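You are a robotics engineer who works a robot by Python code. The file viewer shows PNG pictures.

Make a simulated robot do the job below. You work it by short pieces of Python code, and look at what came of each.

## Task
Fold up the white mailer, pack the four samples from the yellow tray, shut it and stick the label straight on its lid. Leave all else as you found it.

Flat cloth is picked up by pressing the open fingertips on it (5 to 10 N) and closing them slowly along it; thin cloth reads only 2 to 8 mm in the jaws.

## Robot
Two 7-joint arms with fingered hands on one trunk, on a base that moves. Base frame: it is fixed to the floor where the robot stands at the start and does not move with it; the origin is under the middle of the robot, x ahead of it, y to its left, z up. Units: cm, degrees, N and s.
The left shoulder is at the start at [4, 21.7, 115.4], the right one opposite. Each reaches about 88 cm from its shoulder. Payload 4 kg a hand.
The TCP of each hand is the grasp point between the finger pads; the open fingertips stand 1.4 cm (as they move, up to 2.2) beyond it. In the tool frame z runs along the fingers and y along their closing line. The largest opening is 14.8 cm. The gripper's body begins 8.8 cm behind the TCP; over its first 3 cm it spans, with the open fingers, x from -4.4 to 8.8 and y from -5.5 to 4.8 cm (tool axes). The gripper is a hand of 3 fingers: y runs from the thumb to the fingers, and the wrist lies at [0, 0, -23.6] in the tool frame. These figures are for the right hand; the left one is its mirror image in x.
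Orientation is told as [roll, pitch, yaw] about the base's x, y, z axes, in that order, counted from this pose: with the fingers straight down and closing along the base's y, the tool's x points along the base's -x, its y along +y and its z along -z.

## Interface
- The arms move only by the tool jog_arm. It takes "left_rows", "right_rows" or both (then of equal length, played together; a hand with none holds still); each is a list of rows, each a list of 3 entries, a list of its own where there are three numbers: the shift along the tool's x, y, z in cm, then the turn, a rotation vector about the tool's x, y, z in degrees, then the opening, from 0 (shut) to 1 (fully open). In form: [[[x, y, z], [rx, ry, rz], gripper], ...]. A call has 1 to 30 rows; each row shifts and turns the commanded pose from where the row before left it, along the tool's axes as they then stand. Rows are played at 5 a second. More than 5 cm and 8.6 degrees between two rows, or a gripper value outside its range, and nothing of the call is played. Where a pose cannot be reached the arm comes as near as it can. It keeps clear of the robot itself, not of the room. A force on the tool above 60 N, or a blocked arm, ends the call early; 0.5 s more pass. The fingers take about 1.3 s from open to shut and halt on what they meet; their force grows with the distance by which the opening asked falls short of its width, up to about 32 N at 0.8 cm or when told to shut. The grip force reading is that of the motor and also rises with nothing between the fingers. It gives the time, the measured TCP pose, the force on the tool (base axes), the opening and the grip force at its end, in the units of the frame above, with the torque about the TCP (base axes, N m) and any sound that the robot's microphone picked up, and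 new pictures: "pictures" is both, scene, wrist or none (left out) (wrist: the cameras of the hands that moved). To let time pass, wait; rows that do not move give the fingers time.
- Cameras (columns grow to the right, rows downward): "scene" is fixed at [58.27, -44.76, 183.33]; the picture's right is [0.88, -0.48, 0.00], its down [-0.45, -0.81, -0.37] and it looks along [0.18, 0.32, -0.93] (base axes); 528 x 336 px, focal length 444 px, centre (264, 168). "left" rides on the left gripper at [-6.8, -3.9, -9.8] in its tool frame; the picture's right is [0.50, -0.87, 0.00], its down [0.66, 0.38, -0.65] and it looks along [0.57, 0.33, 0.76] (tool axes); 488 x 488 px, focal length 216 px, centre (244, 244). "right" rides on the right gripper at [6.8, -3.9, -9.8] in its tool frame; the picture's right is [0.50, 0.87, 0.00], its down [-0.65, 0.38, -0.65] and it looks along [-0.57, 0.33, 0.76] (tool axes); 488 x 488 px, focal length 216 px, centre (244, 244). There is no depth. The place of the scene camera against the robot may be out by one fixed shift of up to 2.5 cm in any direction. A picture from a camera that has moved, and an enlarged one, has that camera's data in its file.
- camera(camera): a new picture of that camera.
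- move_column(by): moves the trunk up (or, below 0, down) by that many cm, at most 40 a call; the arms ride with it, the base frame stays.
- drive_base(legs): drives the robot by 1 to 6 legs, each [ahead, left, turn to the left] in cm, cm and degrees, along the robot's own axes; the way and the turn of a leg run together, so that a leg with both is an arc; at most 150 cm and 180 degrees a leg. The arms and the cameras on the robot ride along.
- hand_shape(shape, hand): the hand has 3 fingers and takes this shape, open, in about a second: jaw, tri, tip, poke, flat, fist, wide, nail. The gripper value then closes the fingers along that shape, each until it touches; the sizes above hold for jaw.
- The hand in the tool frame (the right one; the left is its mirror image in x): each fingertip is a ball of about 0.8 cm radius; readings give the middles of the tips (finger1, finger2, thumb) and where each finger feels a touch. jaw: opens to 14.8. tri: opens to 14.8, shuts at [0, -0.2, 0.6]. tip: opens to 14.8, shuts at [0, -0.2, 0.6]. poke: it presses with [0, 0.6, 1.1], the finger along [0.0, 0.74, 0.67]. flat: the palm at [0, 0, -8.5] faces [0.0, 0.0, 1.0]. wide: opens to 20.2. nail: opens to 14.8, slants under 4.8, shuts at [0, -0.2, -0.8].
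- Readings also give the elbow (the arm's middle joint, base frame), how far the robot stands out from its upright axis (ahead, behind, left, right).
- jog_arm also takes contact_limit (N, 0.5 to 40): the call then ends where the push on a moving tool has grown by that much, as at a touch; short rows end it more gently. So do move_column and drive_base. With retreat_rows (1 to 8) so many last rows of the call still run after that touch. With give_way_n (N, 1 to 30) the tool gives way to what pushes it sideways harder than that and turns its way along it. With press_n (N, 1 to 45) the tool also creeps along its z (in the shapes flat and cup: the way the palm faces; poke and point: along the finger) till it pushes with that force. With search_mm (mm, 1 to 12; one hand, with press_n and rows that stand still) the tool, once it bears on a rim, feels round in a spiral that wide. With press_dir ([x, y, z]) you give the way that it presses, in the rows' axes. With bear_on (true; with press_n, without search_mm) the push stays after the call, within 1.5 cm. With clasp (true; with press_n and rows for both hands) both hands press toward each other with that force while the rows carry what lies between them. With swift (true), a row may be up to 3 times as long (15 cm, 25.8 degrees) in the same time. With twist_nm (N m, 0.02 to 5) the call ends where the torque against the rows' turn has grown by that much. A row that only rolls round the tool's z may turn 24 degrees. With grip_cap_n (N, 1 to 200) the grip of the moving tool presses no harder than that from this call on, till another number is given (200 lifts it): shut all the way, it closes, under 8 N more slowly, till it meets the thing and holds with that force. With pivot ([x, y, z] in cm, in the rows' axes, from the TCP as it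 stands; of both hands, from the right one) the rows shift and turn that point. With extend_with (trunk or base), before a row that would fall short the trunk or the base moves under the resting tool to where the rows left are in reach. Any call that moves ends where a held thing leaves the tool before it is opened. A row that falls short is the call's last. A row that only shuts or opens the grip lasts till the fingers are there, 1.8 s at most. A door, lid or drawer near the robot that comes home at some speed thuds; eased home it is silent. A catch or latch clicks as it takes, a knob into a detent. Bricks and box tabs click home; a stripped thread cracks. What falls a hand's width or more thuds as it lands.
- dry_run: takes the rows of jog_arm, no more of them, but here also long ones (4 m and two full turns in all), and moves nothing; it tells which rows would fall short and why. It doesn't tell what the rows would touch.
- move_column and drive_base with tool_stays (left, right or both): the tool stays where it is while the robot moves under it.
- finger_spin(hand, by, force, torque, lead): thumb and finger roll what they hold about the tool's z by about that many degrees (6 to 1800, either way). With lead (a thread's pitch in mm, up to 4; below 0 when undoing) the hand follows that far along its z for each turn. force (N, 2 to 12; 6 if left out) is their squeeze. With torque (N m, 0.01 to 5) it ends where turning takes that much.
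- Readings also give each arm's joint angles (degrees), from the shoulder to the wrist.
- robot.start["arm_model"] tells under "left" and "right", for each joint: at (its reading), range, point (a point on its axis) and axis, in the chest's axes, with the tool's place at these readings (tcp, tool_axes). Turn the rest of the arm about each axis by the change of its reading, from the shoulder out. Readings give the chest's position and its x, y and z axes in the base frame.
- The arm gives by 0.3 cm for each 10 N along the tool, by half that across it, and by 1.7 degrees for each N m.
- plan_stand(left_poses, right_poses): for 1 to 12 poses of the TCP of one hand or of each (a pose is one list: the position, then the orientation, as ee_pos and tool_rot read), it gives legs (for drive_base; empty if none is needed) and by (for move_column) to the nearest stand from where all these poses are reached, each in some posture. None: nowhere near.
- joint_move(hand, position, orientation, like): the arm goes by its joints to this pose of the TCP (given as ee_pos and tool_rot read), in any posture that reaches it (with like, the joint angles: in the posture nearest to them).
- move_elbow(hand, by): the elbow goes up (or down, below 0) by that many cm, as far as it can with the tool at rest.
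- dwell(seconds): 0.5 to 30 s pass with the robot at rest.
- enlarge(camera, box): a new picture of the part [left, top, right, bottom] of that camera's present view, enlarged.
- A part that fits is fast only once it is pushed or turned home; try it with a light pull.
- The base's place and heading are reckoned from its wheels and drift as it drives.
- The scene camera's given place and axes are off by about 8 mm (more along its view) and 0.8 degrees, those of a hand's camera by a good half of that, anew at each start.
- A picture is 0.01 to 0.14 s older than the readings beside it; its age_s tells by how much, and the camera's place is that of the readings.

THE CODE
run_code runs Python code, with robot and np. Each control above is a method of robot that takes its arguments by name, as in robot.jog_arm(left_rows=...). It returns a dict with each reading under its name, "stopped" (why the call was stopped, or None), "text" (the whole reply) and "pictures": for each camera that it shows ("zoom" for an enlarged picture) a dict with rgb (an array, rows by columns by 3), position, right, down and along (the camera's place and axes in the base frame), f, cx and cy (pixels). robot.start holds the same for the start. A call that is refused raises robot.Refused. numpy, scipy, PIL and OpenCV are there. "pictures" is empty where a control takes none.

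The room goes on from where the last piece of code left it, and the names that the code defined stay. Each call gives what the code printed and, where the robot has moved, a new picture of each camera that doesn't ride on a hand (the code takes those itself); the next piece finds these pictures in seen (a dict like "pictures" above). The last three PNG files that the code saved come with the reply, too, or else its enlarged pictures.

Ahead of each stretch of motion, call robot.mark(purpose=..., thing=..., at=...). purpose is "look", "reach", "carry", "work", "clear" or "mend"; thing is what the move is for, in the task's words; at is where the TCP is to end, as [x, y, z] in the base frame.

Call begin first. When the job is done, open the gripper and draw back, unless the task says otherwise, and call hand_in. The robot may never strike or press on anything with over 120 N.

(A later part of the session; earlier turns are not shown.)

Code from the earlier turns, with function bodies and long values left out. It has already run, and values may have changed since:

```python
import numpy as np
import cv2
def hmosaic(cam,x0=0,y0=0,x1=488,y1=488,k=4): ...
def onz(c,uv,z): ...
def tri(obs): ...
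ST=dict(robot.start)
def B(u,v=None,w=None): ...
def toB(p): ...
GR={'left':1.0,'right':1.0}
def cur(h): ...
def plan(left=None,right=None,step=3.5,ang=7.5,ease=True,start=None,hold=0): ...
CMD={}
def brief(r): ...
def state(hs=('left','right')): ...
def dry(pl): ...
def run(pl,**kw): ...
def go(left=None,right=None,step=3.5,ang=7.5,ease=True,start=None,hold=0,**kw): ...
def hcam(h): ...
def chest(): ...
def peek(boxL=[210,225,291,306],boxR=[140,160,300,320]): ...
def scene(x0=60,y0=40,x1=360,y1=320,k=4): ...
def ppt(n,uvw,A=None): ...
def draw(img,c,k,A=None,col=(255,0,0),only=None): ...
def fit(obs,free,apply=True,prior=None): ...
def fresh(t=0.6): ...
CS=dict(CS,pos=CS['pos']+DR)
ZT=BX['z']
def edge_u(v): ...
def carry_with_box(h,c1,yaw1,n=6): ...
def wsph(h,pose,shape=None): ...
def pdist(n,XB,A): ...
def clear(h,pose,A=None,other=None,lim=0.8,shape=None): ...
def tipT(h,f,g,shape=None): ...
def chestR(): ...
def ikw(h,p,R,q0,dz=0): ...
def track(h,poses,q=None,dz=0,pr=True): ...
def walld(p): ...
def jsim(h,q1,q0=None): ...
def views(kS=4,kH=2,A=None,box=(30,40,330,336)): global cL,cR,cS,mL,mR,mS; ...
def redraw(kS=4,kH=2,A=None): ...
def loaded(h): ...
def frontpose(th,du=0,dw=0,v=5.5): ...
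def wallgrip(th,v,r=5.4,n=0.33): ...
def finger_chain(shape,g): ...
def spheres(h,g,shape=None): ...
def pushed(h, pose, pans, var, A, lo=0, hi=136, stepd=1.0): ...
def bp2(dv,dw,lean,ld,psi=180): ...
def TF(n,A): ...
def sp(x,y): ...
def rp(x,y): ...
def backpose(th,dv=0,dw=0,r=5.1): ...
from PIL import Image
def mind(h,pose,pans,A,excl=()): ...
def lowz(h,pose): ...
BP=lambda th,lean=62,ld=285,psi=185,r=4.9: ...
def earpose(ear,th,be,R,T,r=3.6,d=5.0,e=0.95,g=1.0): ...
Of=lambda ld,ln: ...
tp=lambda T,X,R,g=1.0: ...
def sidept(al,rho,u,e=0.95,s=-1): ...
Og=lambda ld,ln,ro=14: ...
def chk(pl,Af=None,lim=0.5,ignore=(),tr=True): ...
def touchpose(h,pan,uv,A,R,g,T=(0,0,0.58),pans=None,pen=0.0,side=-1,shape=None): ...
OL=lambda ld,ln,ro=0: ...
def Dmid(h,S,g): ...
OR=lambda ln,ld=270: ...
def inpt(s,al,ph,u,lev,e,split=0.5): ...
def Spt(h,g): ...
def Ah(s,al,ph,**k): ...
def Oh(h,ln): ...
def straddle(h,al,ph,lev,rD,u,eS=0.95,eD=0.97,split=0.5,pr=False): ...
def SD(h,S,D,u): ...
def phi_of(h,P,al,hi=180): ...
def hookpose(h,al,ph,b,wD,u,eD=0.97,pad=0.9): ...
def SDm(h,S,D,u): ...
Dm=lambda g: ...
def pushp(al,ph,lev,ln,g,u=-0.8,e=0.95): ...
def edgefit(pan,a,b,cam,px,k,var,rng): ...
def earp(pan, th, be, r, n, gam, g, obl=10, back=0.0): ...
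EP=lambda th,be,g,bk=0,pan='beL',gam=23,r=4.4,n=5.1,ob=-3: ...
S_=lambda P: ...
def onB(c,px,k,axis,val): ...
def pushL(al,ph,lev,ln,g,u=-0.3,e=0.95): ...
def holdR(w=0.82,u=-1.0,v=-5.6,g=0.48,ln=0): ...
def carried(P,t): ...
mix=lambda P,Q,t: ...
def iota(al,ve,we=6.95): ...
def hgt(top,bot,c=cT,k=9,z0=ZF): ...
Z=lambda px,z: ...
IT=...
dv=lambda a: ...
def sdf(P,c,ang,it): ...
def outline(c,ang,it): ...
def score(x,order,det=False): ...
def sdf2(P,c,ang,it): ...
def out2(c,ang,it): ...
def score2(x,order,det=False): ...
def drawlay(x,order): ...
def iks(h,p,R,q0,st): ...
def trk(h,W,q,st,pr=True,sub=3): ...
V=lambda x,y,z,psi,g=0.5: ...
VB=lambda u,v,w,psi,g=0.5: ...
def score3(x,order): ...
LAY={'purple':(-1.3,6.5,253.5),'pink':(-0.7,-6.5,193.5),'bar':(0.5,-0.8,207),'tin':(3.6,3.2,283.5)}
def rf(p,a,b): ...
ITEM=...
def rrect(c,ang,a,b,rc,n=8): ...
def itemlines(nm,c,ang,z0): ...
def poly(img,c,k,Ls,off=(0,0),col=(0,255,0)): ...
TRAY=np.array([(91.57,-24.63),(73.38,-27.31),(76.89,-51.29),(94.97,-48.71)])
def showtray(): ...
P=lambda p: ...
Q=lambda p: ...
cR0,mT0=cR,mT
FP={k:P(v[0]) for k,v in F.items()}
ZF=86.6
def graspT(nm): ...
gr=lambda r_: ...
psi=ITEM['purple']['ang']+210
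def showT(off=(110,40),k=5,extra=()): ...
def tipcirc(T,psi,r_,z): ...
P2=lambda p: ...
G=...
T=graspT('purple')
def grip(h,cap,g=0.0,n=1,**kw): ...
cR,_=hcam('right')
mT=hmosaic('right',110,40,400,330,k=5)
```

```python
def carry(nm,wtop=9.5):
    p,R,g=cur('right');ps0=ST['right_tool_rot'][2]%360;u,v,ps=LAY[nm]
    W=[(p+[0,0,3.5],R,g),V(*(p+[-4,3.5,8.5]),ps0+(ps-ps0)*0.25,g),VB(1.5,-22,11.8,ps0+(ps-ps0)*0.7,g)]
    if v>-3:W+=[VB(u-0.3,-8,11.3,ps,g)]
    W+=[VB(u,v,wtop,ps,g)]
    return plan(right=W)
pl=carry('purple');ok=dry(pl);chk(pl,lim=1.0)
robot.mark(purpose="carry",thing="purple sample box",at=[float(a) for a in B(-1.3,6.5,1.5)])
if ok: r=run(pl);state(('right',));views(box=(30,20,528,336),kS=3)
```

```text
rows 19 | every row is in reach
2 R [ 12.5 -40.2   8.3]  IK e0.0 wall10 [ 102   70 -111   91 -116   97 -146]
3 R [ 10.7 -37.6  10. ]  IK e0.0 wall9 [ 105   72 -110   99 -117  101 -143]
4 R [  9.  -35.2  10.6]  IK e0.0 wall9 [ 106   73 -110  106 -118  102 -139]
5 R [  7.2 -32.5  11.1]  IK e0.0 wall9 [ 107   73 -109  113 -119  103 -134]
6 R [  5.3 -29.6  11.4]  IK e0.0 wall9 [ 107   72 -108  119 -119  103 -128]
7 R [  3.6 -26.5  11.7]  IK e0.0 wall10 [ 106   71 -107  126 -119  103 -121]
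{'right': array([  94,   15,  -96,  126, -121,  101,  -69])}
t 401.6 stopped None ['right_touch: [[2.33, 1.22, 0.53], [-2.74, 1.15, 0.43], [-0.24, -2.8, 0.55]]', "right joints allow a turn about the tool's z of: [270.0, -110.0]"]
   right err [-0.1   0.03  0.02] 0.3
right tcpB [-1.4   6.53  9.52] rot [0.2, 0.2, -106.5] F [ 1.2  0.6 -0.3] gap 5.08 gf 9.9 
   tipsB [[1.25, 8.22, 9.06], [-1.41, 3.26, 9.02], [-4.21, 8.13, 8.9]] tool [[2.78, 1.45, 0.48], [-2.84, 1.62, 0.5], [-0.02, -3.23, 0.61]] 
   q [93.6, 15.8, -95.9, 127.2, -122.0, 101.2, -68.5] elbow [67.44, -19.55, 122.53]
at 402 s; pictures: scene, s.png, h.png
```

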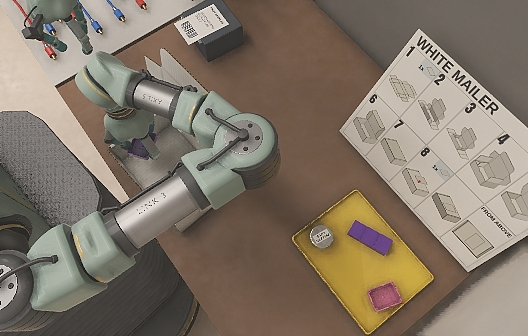

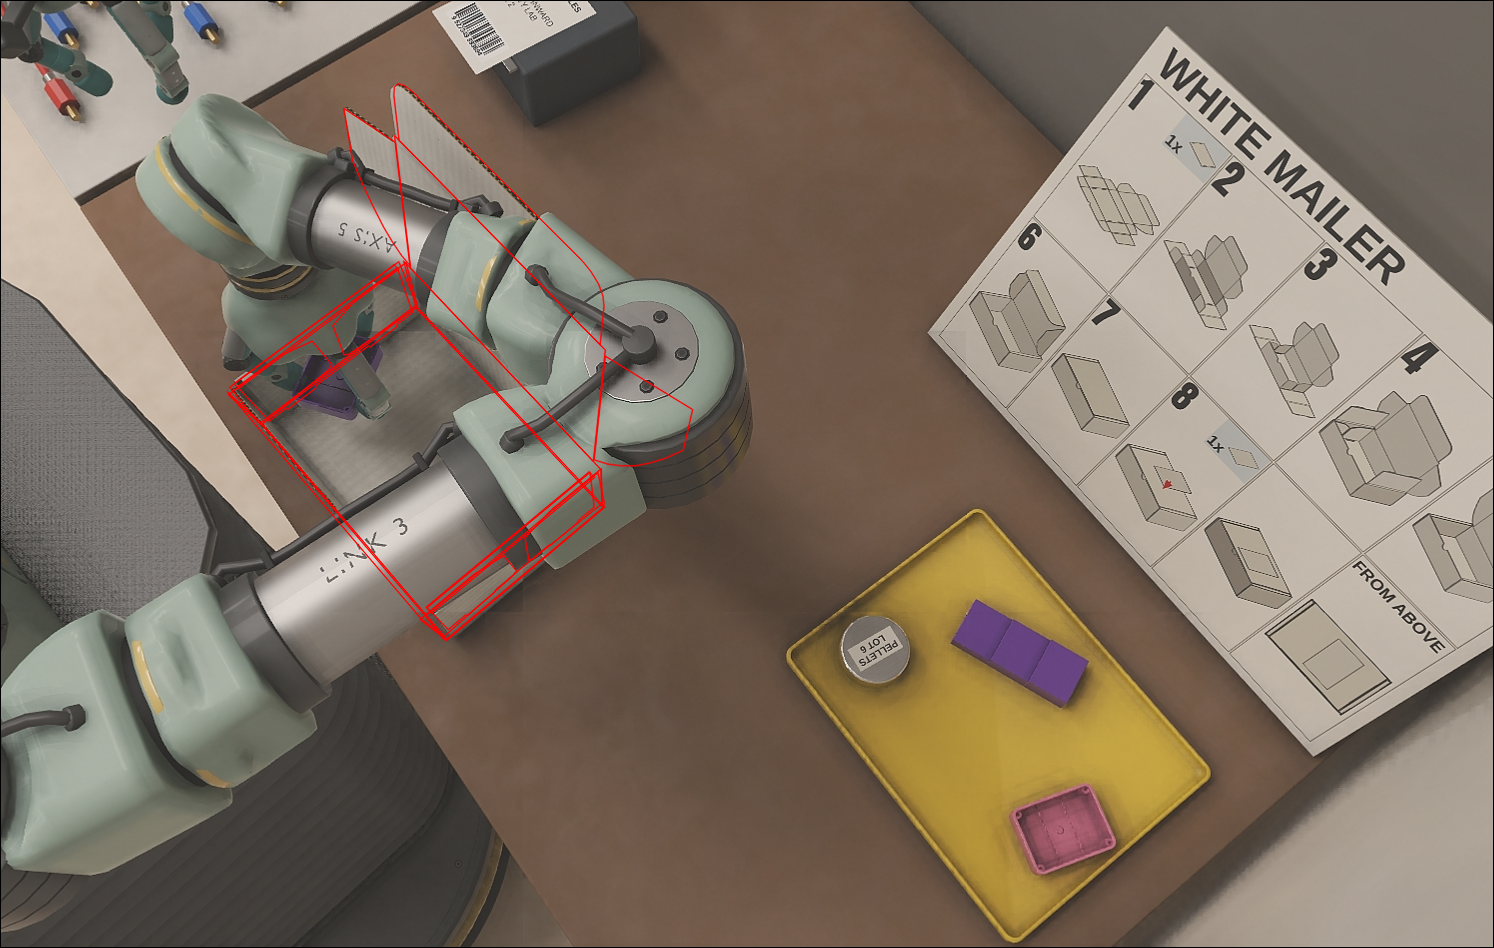

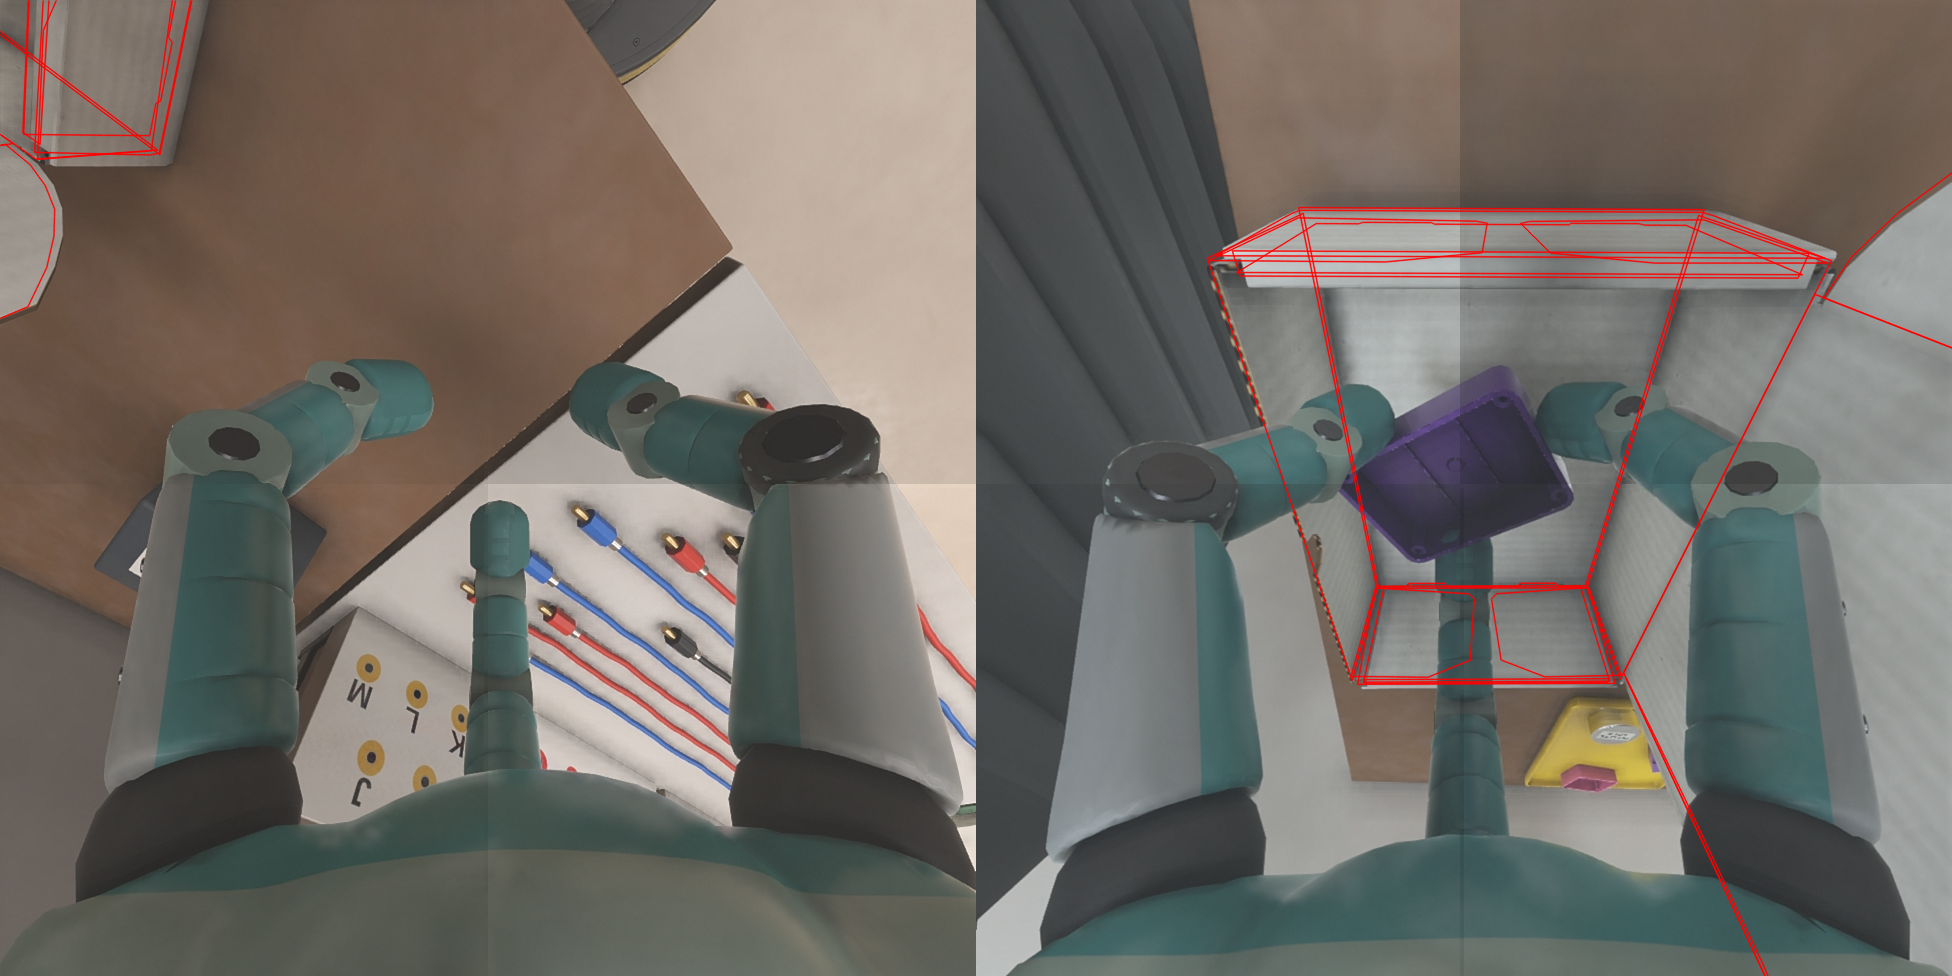

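```python
ZF=86.58
for nm in('purple','pink'):IT[nm]['h']=1.65
pts=np.array([onz(cR0,FP['pink '+k],ZF+1.55)[:2] for k in 'abcd']);c=pts.mean(0);d=(pts[0]+pts[1]-pts[2]-pts[3]);d2=(pts[1]+pts[2]-pts[0]-pts[3]);print(pts.round(2),c,np.degrees(np.arctan2(d[1],d[0])),np.degrees(np.arctan2(d2[1],d2[0]))+90)
ITEM['pink']=dict(c=c,ang=np.degrees(np.arctan2(d2[1],d2[0]))+90)
ITEM['tin']['c']=np.array([79.04,-30.11])+[-0.1,-0.38];ITEM['bar']['c']=np.array([88.28,-35.09])+[-0.17,-0.45]
for k in('tin',):IT[k]['h']=1.75
cR1,mT1=cR,mT
cR,mT=cR0,mT0
Tp=c+dv(ITEM['pink']['ang'])*0.9
ex=tipcirc(Tp,176,4.8,ZF+0.9)+tipcirc(graspT('bar'),149,3.6,ZF+0.9)+tipcirc(ITEM['tin']['c'],248,3.8,ZF+0.9)
showT((130,0),extra=ex);cR,mT=cR1,mT1
# distance of tips to the inner face of the rim
TR=TRAY+[-0.12,-0.28]
def rimd(p): return cv2.pointPolygonTest(TR.astype(np.float32),(float(p[0]),float(p[1])),True)-0.45
for nm,T_,ps,r_ in(('pink',Tp,176,4.8),('pink',Tp,170,4.8),('bar',graspT('bar'),149,3.6),('tin',ITEM['tin']['c'],248,3.8)):
    tips=np.array([T_+dv(ps+a)*r_ for a in(30,150,270)]);print(nm,ps,'rim',[round(rimd(p)-0.8,2) for p in tips],'item',(sdf2(tips,ITEM[nm]['c'],ITEM[nm]['ang'],IT[nm])-0.8).round(2))
```

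```text
[[ 81.53 -44.76]
 [ 86.45 -45.6 ]
 [ 85.88 -49.07]
 [ 80.93 -48.41]] [ 83.69731968 -46.96064748] 80.62330429294028 81.35511710413232
pink 176 rim [1.72, -0.02, 7.56] item [0.15 0.54 2.6 ]
pink 170 rim [1.83, -0.38, 7.76] item [0.41 0.3  2.62]
bar 149 rim [6.09, 3.06, 2.08] item [ 0.52 -2.6   0.52]
tin 248 rim [3.93, 0.57, 0.53] item [0.57 0.57 0.57]
at 402 s; pictures: t.png
```

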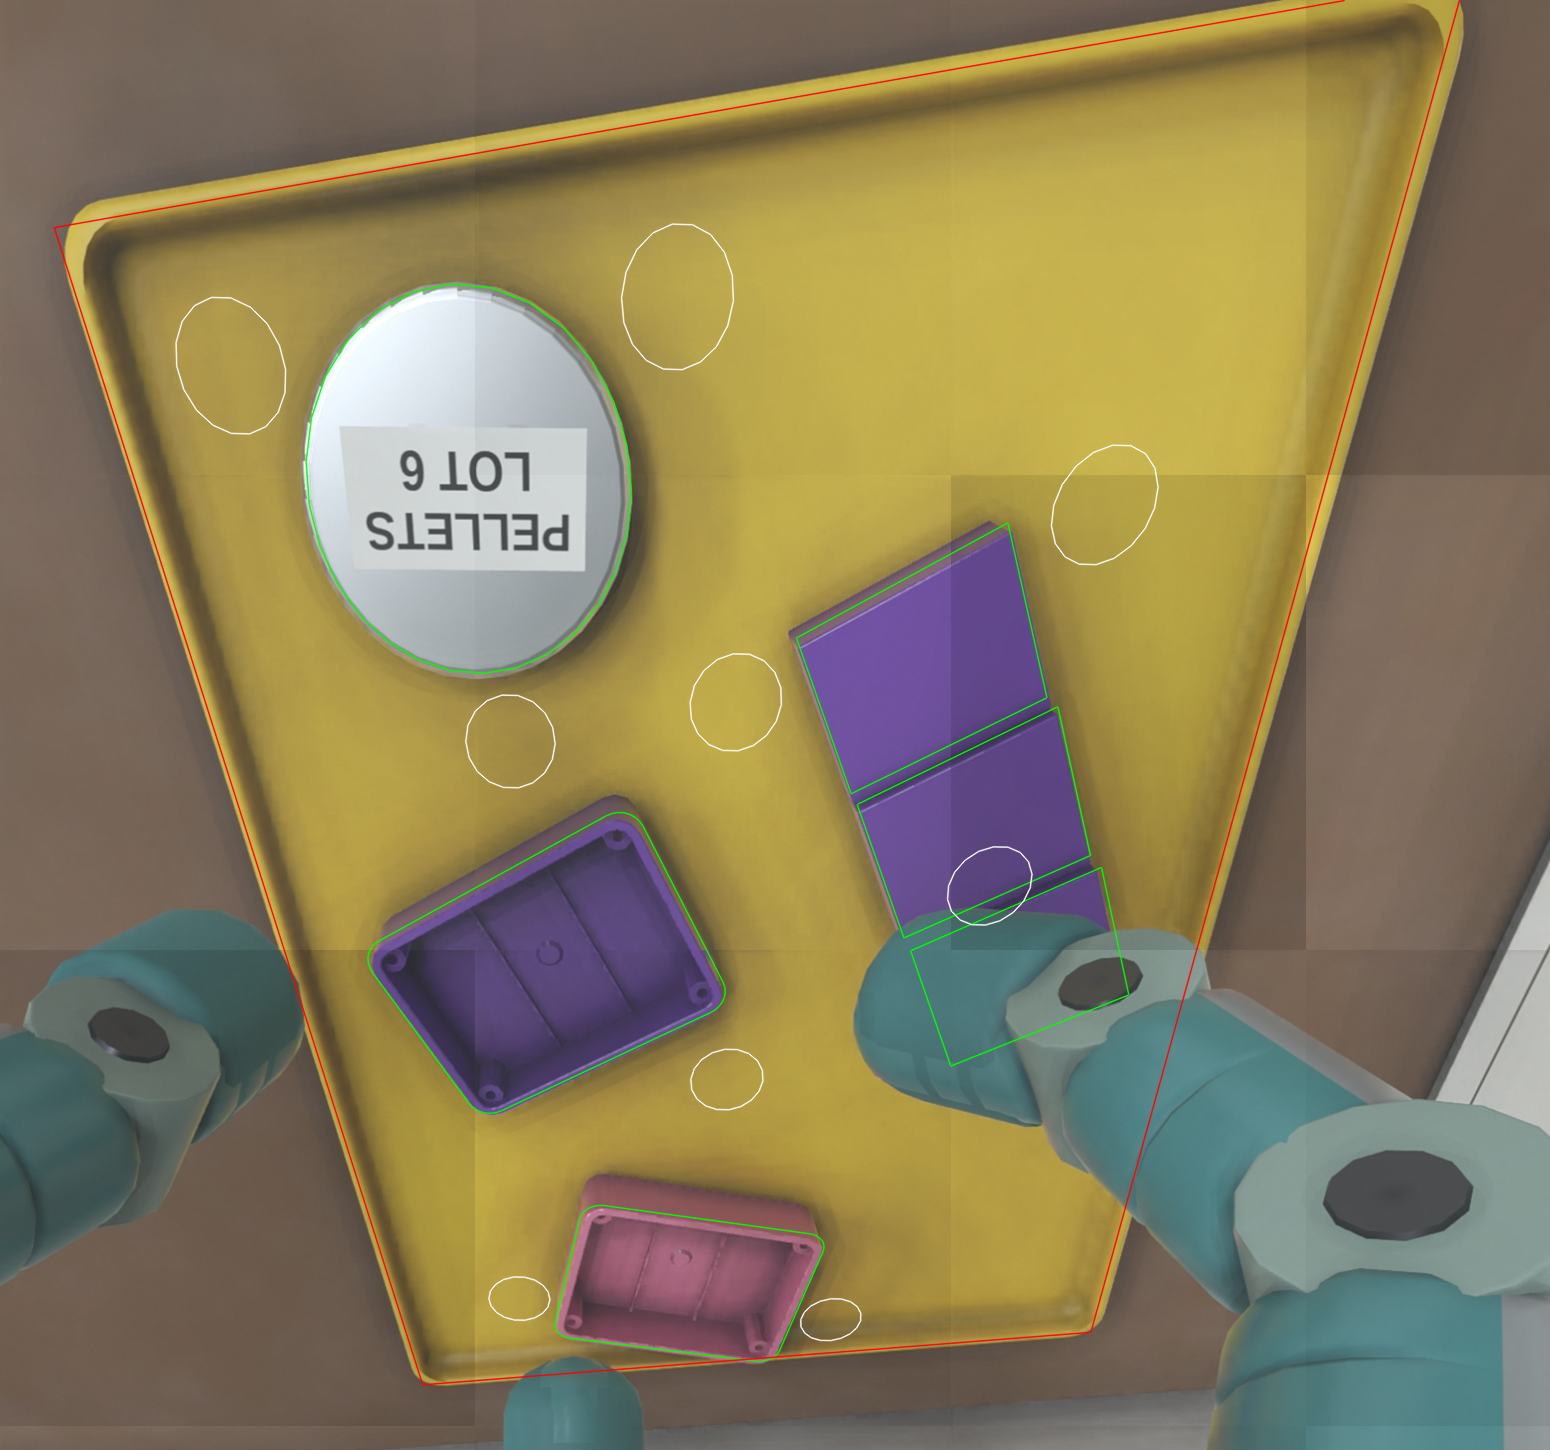

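```python
def graspT(nm):
    d=ITEM[nm];return d['c']-dv(d['ang'])*IT[nm]['off']
IT['pink']['off']=-1.25;LAY['pink']=(-0.7,-6.0,193.5)
Tp=graspT('pink')
for ps in(172,174,176):
    tips=np.array([Tp+dv(ps+a)*4.9 for a in(30,150,270)]);print(ps,'rim',[round(rimd(p)-0.8,2) for p in tips],'item',(sdf2(tips,ITEM['pink']['c'],ITEM['pink']['ang'],IT['pink'])-0.8).round(2))
u,v,ps=-1.1,6.45,253.5
for w in(5,3,1.45):print(w,clear('right',VB(u,v,w,ps,0.44),lim=0.9))
pl=plan(right=[VB(u,v,1.45,ps,0.0)],step=2.0);ok=dry(pl)
if ok:
    r=run(pl);state(('right',))
    if not r['stopped']:
        r=grip('right',10,g=0.44,n=1);state(('right',))
cR,_=hcam('right');mT=hmosaic('right',110,40,400,330,k=3);Image.fromarray(mT).save('t.png')
```

```text
172 rim [1.88, -0.0, 7.8] item [0.42 0.47 3.07]
174 rim [1.92, 0.12, 7.85] item [0.33 0.55 3.06]
176 rim [1.97, 0.24, 7.68] item [0.23 0.63 3.05]
5 
3 f10~topL 0.6o, f10~inL 0.6o
1.45 f12~base -0.0i, th0~front 0.8i, f10~topL 0.8i, f10~inL 0.6o, f12~table 0.2
rows 6 | every row is in reach
t 403.4 stopped None ['right_touch: [[2.22, 1.33, 0.66], [-2.7, 1.19, 0.54], [-0.18, -2.69, 0.58]]', "right joints allow a turn about the tool's z of: [270.0, -120.0]"]
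   right err [-0.21 -0.1  -0.14] 0.2
Traceback (most recent call last):
  File "code210", line 11, in <module>
    r=run(pl);state(('right',))
              ~~~~~^^^^^^^^^^^^
  File "code12", line 47, in state
    print(h,'tcpB',toB(ST[h+'_ee_pos']).round(2),'rot',ST[h+'_tool_rot'],'F',(np.array(ST[h+'_ft_force'])@BR_()).round(1),'gap',ST[h+'_finger_gap'],'gf',ST[h+'_grasp_force'],'\n   tipsB',toB(tips(h)).round(2).tolist(),'tool',ST[h+'_fingertips'],'\n   q',ST[h+'_joint angles'],'elbow',ST[h+'_elbow'])
                                                                                                                                                                                               ~~~~^^^
TypeError: 'numpy.ndarray' object is not callable
at 403 s; pictures: scene
```

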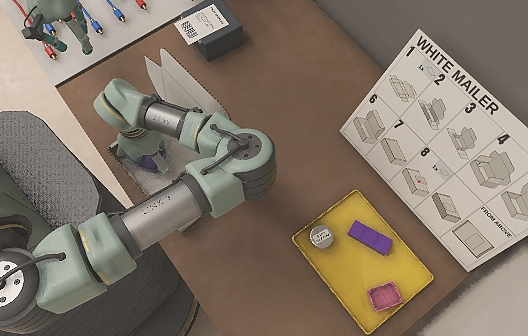

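```python
def tips(h):
    p,R,_=cur(h);return np.array(ST[h+'_fingertips'])@R.T+p
state(('right',))
robot.mark(purpose="clear",thing="purple sample box",at=[float(a) for a in B(-1.3,6.3,10)])
r=grip('right',10,g=0.44,n=1);state(('right',))
cR,_=hcam('right');mT=hmosaic('right',110,40,400,330,k=3);Image.fromarray(mT).save('t.png')
```

```text
right tcpB [-1.31  6.35  1.31] rot [0.1, 0.1, -106.4] F [0.1 0.4 1.1] gap 5.1 gf 9.6 
   tipsB [[1.33, 8.04, 0.84], [-1.32, 3.08, 0.81], [-4.15, 7.95, 0.78]] tool [[2.78, 1.45, 0.48], [-2.84, 1.62, 0.5], [-0.02, -3.26, 0.53]] 
   q [85.5, 15.0, -104.3, 124.3, -131.6, 95.7, -66.5] elbow [67.47, -18.76, 117.0]
t 404.6 stopped None ['left_mean force: [-0.06, -0.16, -0.09]', 'right_mean force: [-0.14, 0.09, 0.6]', 'right_touch: [-, [-3.79, 2.25, 1.54], -]', "right joints allow a turn about the tool's z of: [270.0, -120.0]"]
right tcpB [-1.32  6.35  1.32] rot [0.1, 0.1, -106.4] F [-0.1 -0.1  3.4] gap 6.68 gf 0.0 
   tipsB [[2.13, 8.31, 0.82], [-1.34, 2.02, 0.84], [-4.74, 8.36, 0.75]] tool [[3.42, 2.02, 0.51], [-3.77, 2.14, 0.48], [0.04, -3.97, 0.57]] 
   q [85.6, 15.0, -104.3, 124.3, -131.6, 95.7, -66.4] elbow [67.47, -18.76, 117.0]
at 405 s; pictures: scene, t.png
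```

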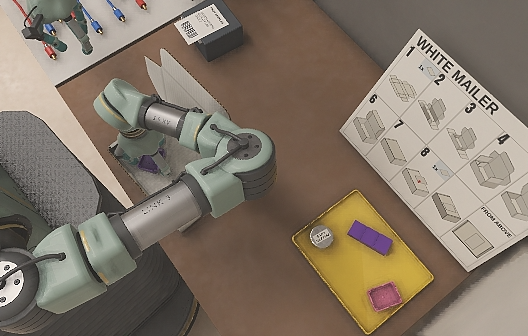

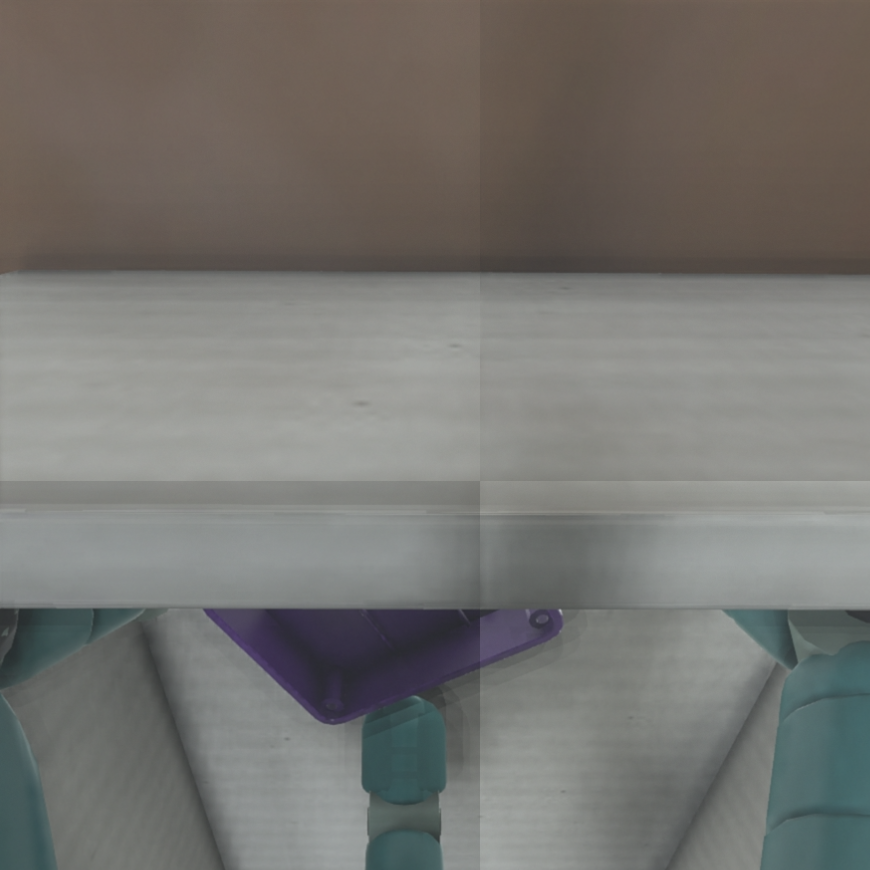

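```python
def fetch(nm,ps,r_,ztop=4.6,via=(1.0,-23,12),via2=None):
    p,R,g=cur('right');ps0=ST['right_tool_rot'][2]%360;T_=graspT(nm);g1=gr(r_);b=toB(p);m_=lambda t:ps0+(ps-ps0)*t
    W=[VB(b[0],b[1],b[2]+4,ps0,g),VB(b[0],b[1]-0.6,9.6,ps0,g)]
    if b[1]>-3:W+=[VB(-1.0,-8,11.5,m_(0.15),g)]
    W+=[VB(*via,m_(0.4),(g+g1)/2),V(*via2,m_(0.8),g1),V(T_[0],T_[1],ZF+ztop,ps,g1)]
    return plan(right=W)
def elbmin(pl):
    q=np.array(ST['right_joint angles'],float);o=[]
    for P_ in pl['right'][1]:
        q,e,pts_=ikw('right',P_[0],P_[1],q,0);o.append(round(walld(pts_[3]),1))
    return o
pl=fetch('pink',174,4.9,via2=(81.5,-37,96.5));ok=dry(pl);chk(pl,lim=1.0);print(elbmin(pl))
```

```text
rows 22 | every row is in reach
0 R [-1.3  6.4  2.7] th0~front 0.7i, f10~topL 0.7i, f10~inL 0.7o
12 R [  3.5 -27.   11.9]  IK e0.0 wall10 [ 103   72 -103  125 -120  105  -91]
13 R [  6.1 -29.8  11.7]  IK e0.0 wall10 [ 103   72 -104  117 -120  105  -94]
14 R [  8.9 -32.4  11.5]  IK e0.0 wall10 [ 103   71 -104  109 -120  104  -96]
{'right': array([  91,   66, -104,   63, -112,   94, -101])}
[np.float64(39.1), np.float64(38.9), np.float64(38.3), np.float64(36.6), np.float64(32.8), np.float64(28.1), np.float64(23.5), np.float64(19.8), np.float64(16.3), np.float64(13.5), np.float64(11.4), np.float64(10.1), np.float64(9.5), np.float64(9.5), np.float64(9.9), np.float64(10.5), np.float64(11.1), np.float64(11.5), np.float64(11.5), np.float64(11.6), np.float64(11.7), np.float64(11.7)]
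at 405 s; pictures: scene
```

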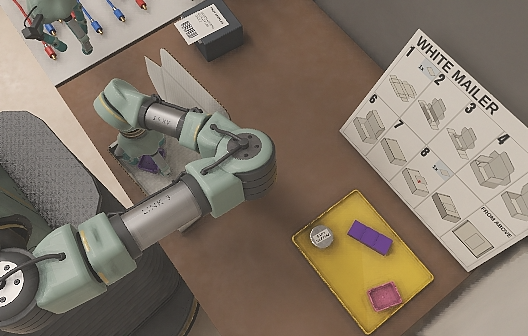

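```python
Qs=lambda p:np.array(p)/3+[30,20]
print('board foot',[onz(CS,Qs(p),ZT+0.3).round(1) for p in[(928,333),(1313,755)]],'top-left for z',[onz(CS,Qs((1167,28)),z).round(1) for z in(100,105,110)])
print('wrist housing vs axis (80.5,-36)',[(onz(CS,Qs(p),z)[:2]-[80.54,-36.02]).round(1) for p,z in[((1165,560),124),((1130,620),122),((1095,710),124),((1060,470),122)]])
robot.mark(purpose="reach",thing="pink sample box",at=[*map(float,graspT('pink')),ZF+1.4])
r=run(pl);state(('right',));print(walld(ST['right_elbow']))
cR,_=hcam('right');mT=hmosaic('right',110,40,400,300,k=5);showT(extra=tipcirc(graspT('pink'),174,4.9,ZF+0.9))
cS,mS=scene(90,80,260,240,k=5);Image.fromarray(mS).save('s.png')
```

```text
board foot [array([ 96.6, -10. ,  86.6]), array([102.5, -51.2,  86.6])] top-left for z [array([121. ,  -1.7, 100. ]), array([117.1,  -4.2, 105. ]), array([113.2,  -6.8, 110. ])]
wrist housing vs axis (80.5,-36) [array([ 4., -2.]), array([ 1.8, -3.4]), array([-2.7, -6.1]), array([3.2, 4.3])]
t 410.4 stopped None ["right joints allow a turn about the tool's z of: [280.0, -70.0]"]
   right err [ 0.17 -0.13  0.25] 0.3
right tcpB [ 15.8  -49.93   5.09] rot [0.0, 0.1, 174.3] F [ 0.3  0.8 -0.1] gap 8.18 gf 0.0 
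   tipsB [[19.07, -53.7, 4.52], [11.08, -50.82, 4.51], [17.41, -45.34, 4.46]] tool [[4.33, 2.49, 0.58], [-4.17, 2.4, 0.58], [0.01, -4.86, 0.63]] 
   q [89.7, 66.5, -100.7, 64.0, -114.1, 95.7, -101.1] elbow [56.44, -48.54, 119.71]
11.393316000000002
at 410 s; pictures: scene, t.png, s.png
```

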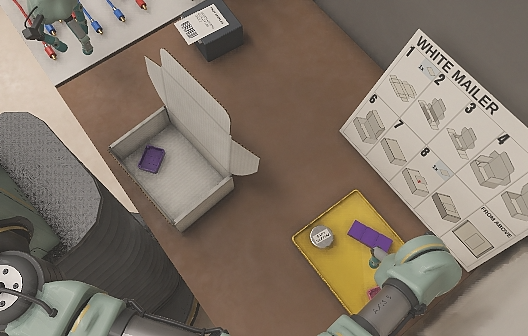

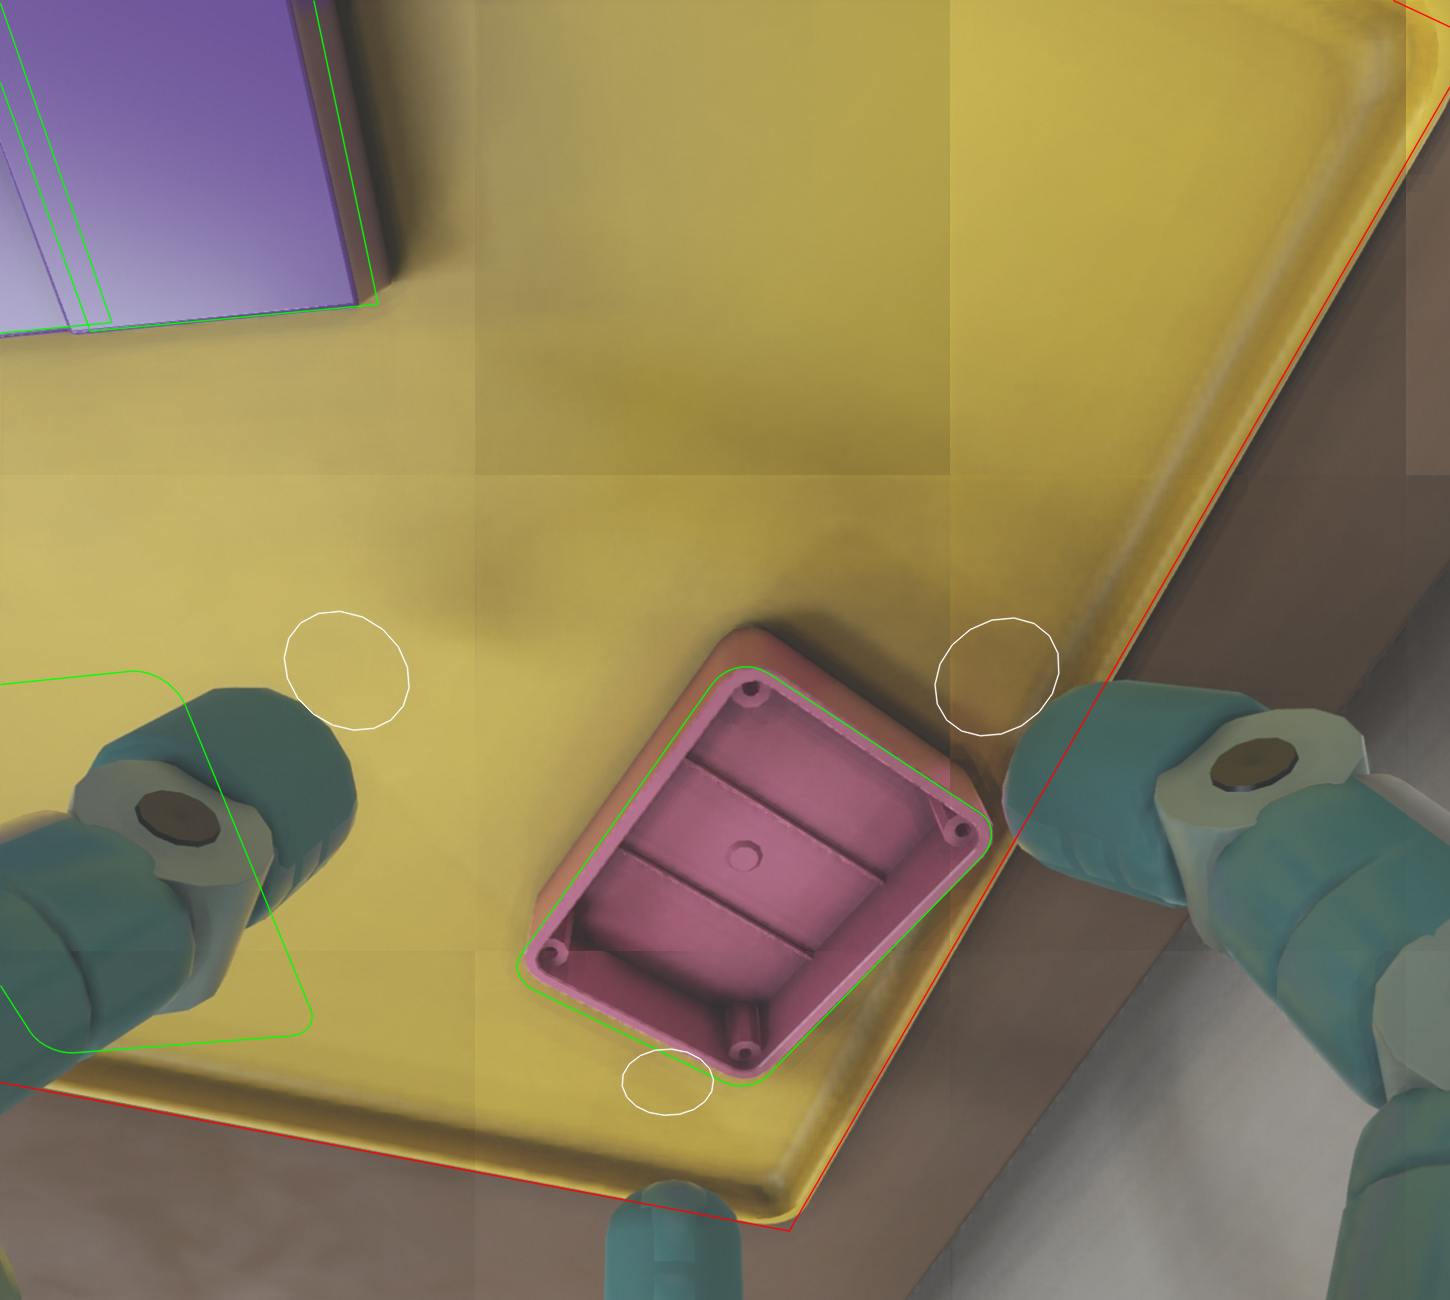

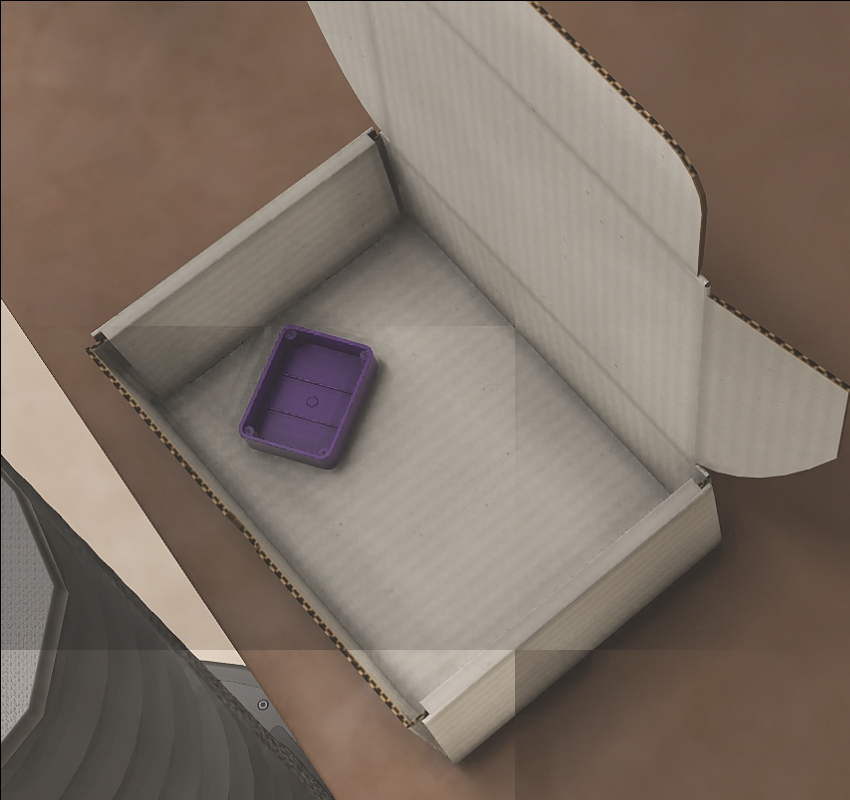

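```python
ITEM['pink']['c']=ITEM['pink']['c']+[0.12,0.02];T_=graspT('pink')+[0,0.12]
r=go(right=[V(T_[0],T_[1],88.1,175,GR['right'])],step=0.9,ease=False,contact_limit=5)
state(('right',));print(ST['right_ee_pos'])
if ST['right_ee_pos'][2]<88.35:
    r=grip('right',10);state(('right',))
cR,_=hcam('right');mT=hmosaic('right',110,40,400,330,k=4);showT(k=4)
```

```text
rows 4 | every row is in reach
t 412.2 stopped None ["right joints allow a turn about the tool's z of: [280.0, -70.0]"]
   right err [-0.02  0.15 -0.12] 0.3
right tcpB [ 15.76 -49.54   1.64] rot [0.0, -0.1, 174.7] F [-0.6  0.1 -0.3] gap 8.18 gf 0.1 
   tipsB [[19.06, -53.29, 1.06], [11.04, -50.47, 1.07], [17.33, -44.94, 1.01]] tool [[4.33, 2.49, 0.58], [-4.17, 2.4, 0.58], [0.01, -4.86, 0.63]] 
   q [84.7, 65.6, -99.7, 63.1, -112.1, 90.6, -99.5] elbow [56.53, -48.47, 118.22]
[83.95, -45.44, 87.98]
t 415.1 stopped None ['left_mean force: [0.03, -0.09, -0.06]', 'right_mean force: [-0.04, 0.06, 0.03]', 'right_touch: [[3.08, 2.07, 0.56], [-2.97, 1.94, 0.59], [0.04, -0.34, 0.58]]', "right joints allow a turn about the tool's z of: [280.0, -70.0]"]
right tcpB [ 15.75 -49.53   1.61] rot [-0.1, -0.2, 174.9] F [ 0.3 -0.3 -0.1] gap 3.71 gf 7.5 
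   tipsB [[18.54, -52.62, 0.99], [11.65, -50.3, 1.03], [16.05, -48.6, 1.15]] tool [[3.63, 2.04, 0.61], [-3.64, 2.03, 0.59], [-0.01, -0.98, 0.47]] 
   q [84.7, 65.7, -99.7, 63.2, -112.0, 90.6, -99.4] elbow [56.53, -48.47, 118.22]
at 415 s; pictures: scene, t.png
```

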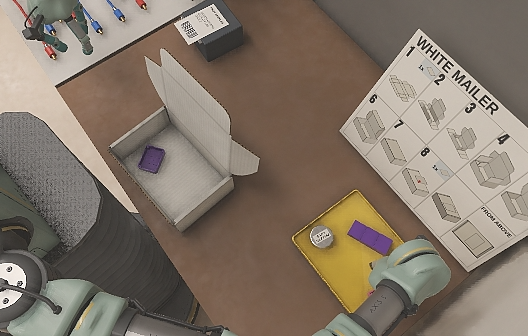

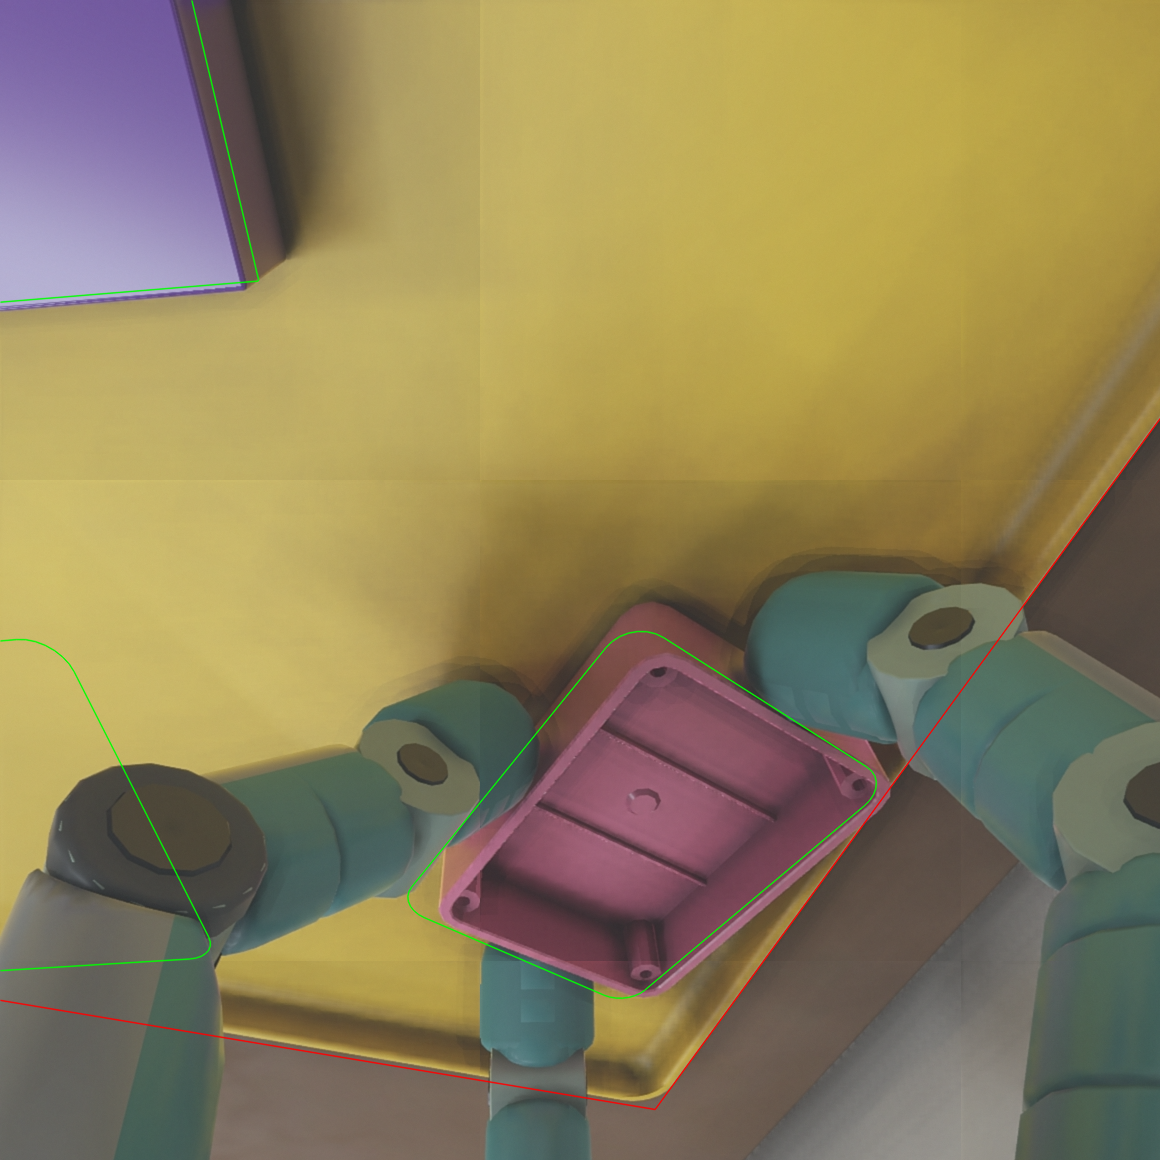

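```python
def deliver(nm,via2,wend=1.5,via=(1.0,-22,11.8)):
    p,R,g=cur('right');ps0=ST['right_tool_rot'][2]%360;u,v,ps=LAY[nm];m_=lambda t:ps0+(ps-ps0)*t
    W=[(p+[0,0,3.5],R,g),V(*via2,m_(0.25),g),VB(*via,m_(0.75),g)]
    if v>-3:W+=[VB(min(u,0.5)-0.5,-8,11.3,ps,g)]
    W+=[VB(u,v-0.5,9.6,ps,g),VB(u,v,6,ps,g),VB(u,v,wend,ps,g)]
    return plan(right=W,step=3.2)
LAY['pink']=(-1.1,-5.35,195)
pl=deliver('pink',(80.5,-38.5,96.5),1.55);ok=dry(pl);chk(pl,lim=1.0);print(min(elbmin(pl)));print(clear('right',VB(*LAY['pink'][:2],1.5,195,0.52),lim=1))
```

```text
rows 21 | every row is in reach
5 R [ 12.6 -39.   10.6]  IK e0.0 wall10 [  99   70 -101   93 -121  106  -88]
6 R [ 10.8 -36.4  11. ]  IK e0.0 wall10 [  99   72 -100  100 -121  107  -83]
7 R [  8.8 -33.9  11.2]  IK e0.0 wall9 [  99   73 -100  108 -122  107  -78]
8 R [  6.7 -31.2  11.5]  IK e0.0 wall9 [  99   73  -99  115 -122  108  -73]
9 R [  4.6 -28.6  11.6]  IK e0.0 wall9 [  99   73  -98  122 -122  108  -68]
10 R [  2.8 -25.9  11.7]  IK e0.0 wall10 [  99   72  -97  128 -122  108  -62]
20 R [-1.1 -5.4  1.5] f12~base 0.1i, cam~lid 1.0i, f12~table 0.3
{'right': array([  81,   37, -100,  135, -137,  102,  -22])}
9.1
f12~base 0.0i, f20~front 0.8i, cam~lid 1.0i, f12~table 0.2
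at 415 s; pictures: scene
```

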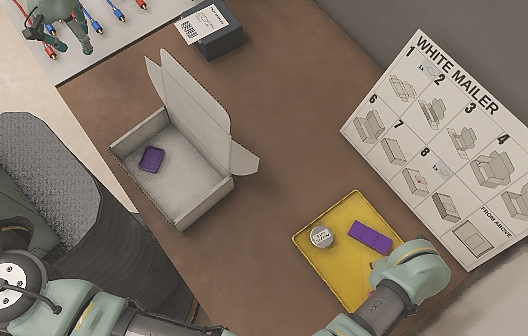

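```python
robot.mark(purpose="carry",thing="pink sample box",at=[float(a) for a in B(-1.1,-5.35,1.5)])
r=run(pl);state(('right',))
if not r['stopped'] and ST['right_finger_gap']>3:
    robot.mark(purpose="clear",thing="pink sample box",at=[float(a) for a in B(-1.1,-5.35,10)])
    r=grip('right',10,g=0.52);state(('right',))
cR,_=hcam('right');mT=hmosaic('right',k=2);Image.fromarray(draw(mT,cR,2)).save('t.png')
```

```text
t 420.8 stopped None ['right_touch: [[3.07, 1.98, 0.54], [-2.98, 1.98, 0.58], [-0.05, -0.32, 0.5]]', "right joints allow a turn about the tool's z of: [220.0, -180.0]"]
   right err [0.02 0.09 0.13] 0.2
right tcpB [-1.08 -5.26  1.68] rot [0.0, 0.0, -165.2] F [0.2 0.6 0.1] gap 3.64 gf 9.8 
   tipsB [[2.52, -7.14, 1.07], [-4.49, -7.29, 1.09], [-1.09, -4.4, 1.22]] tool [[3.55, 1.97, 0.61], [-3.46, 1.95, 0.59], [0.01, -0.86, 0.46]] 
   q [82.2, 36.5, -101.0, 134.7, -136.7, 100.6, -21.1] elbow [65.93, -32.39, 115.63]
t 422.5 stopped None ['left_mean force: [-0.03, -0.17, 0.1]', 'right_mean force: [-0.17, -0.15, 0.1]', "right joints allow a turn about the tool's z of: [220.0, -180.0]"]
right tcpB [-1.08 -5.26  1.69] rot [0.0, 0.0, -165.2] F [-0.8 -0.2 -0.5] gap 8.03 gf 0.1 
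   tipsB [[3.2, -7.57, 1.19], [-5.46, -7.89, 1.11], [-1.18, -0.64, 1.12]] tool [[4.22, 2.41, 0.5], [-4.44, 2.53, 0.58], [0.01, -4.62, 0.57]] 
   q [82.2, 36.5, -101.0, 134.7, -136.7, 100.6, -21.1] elbow [65.93, -32.39, 115.63]
at 423 s; pictures: scene, t.png
```

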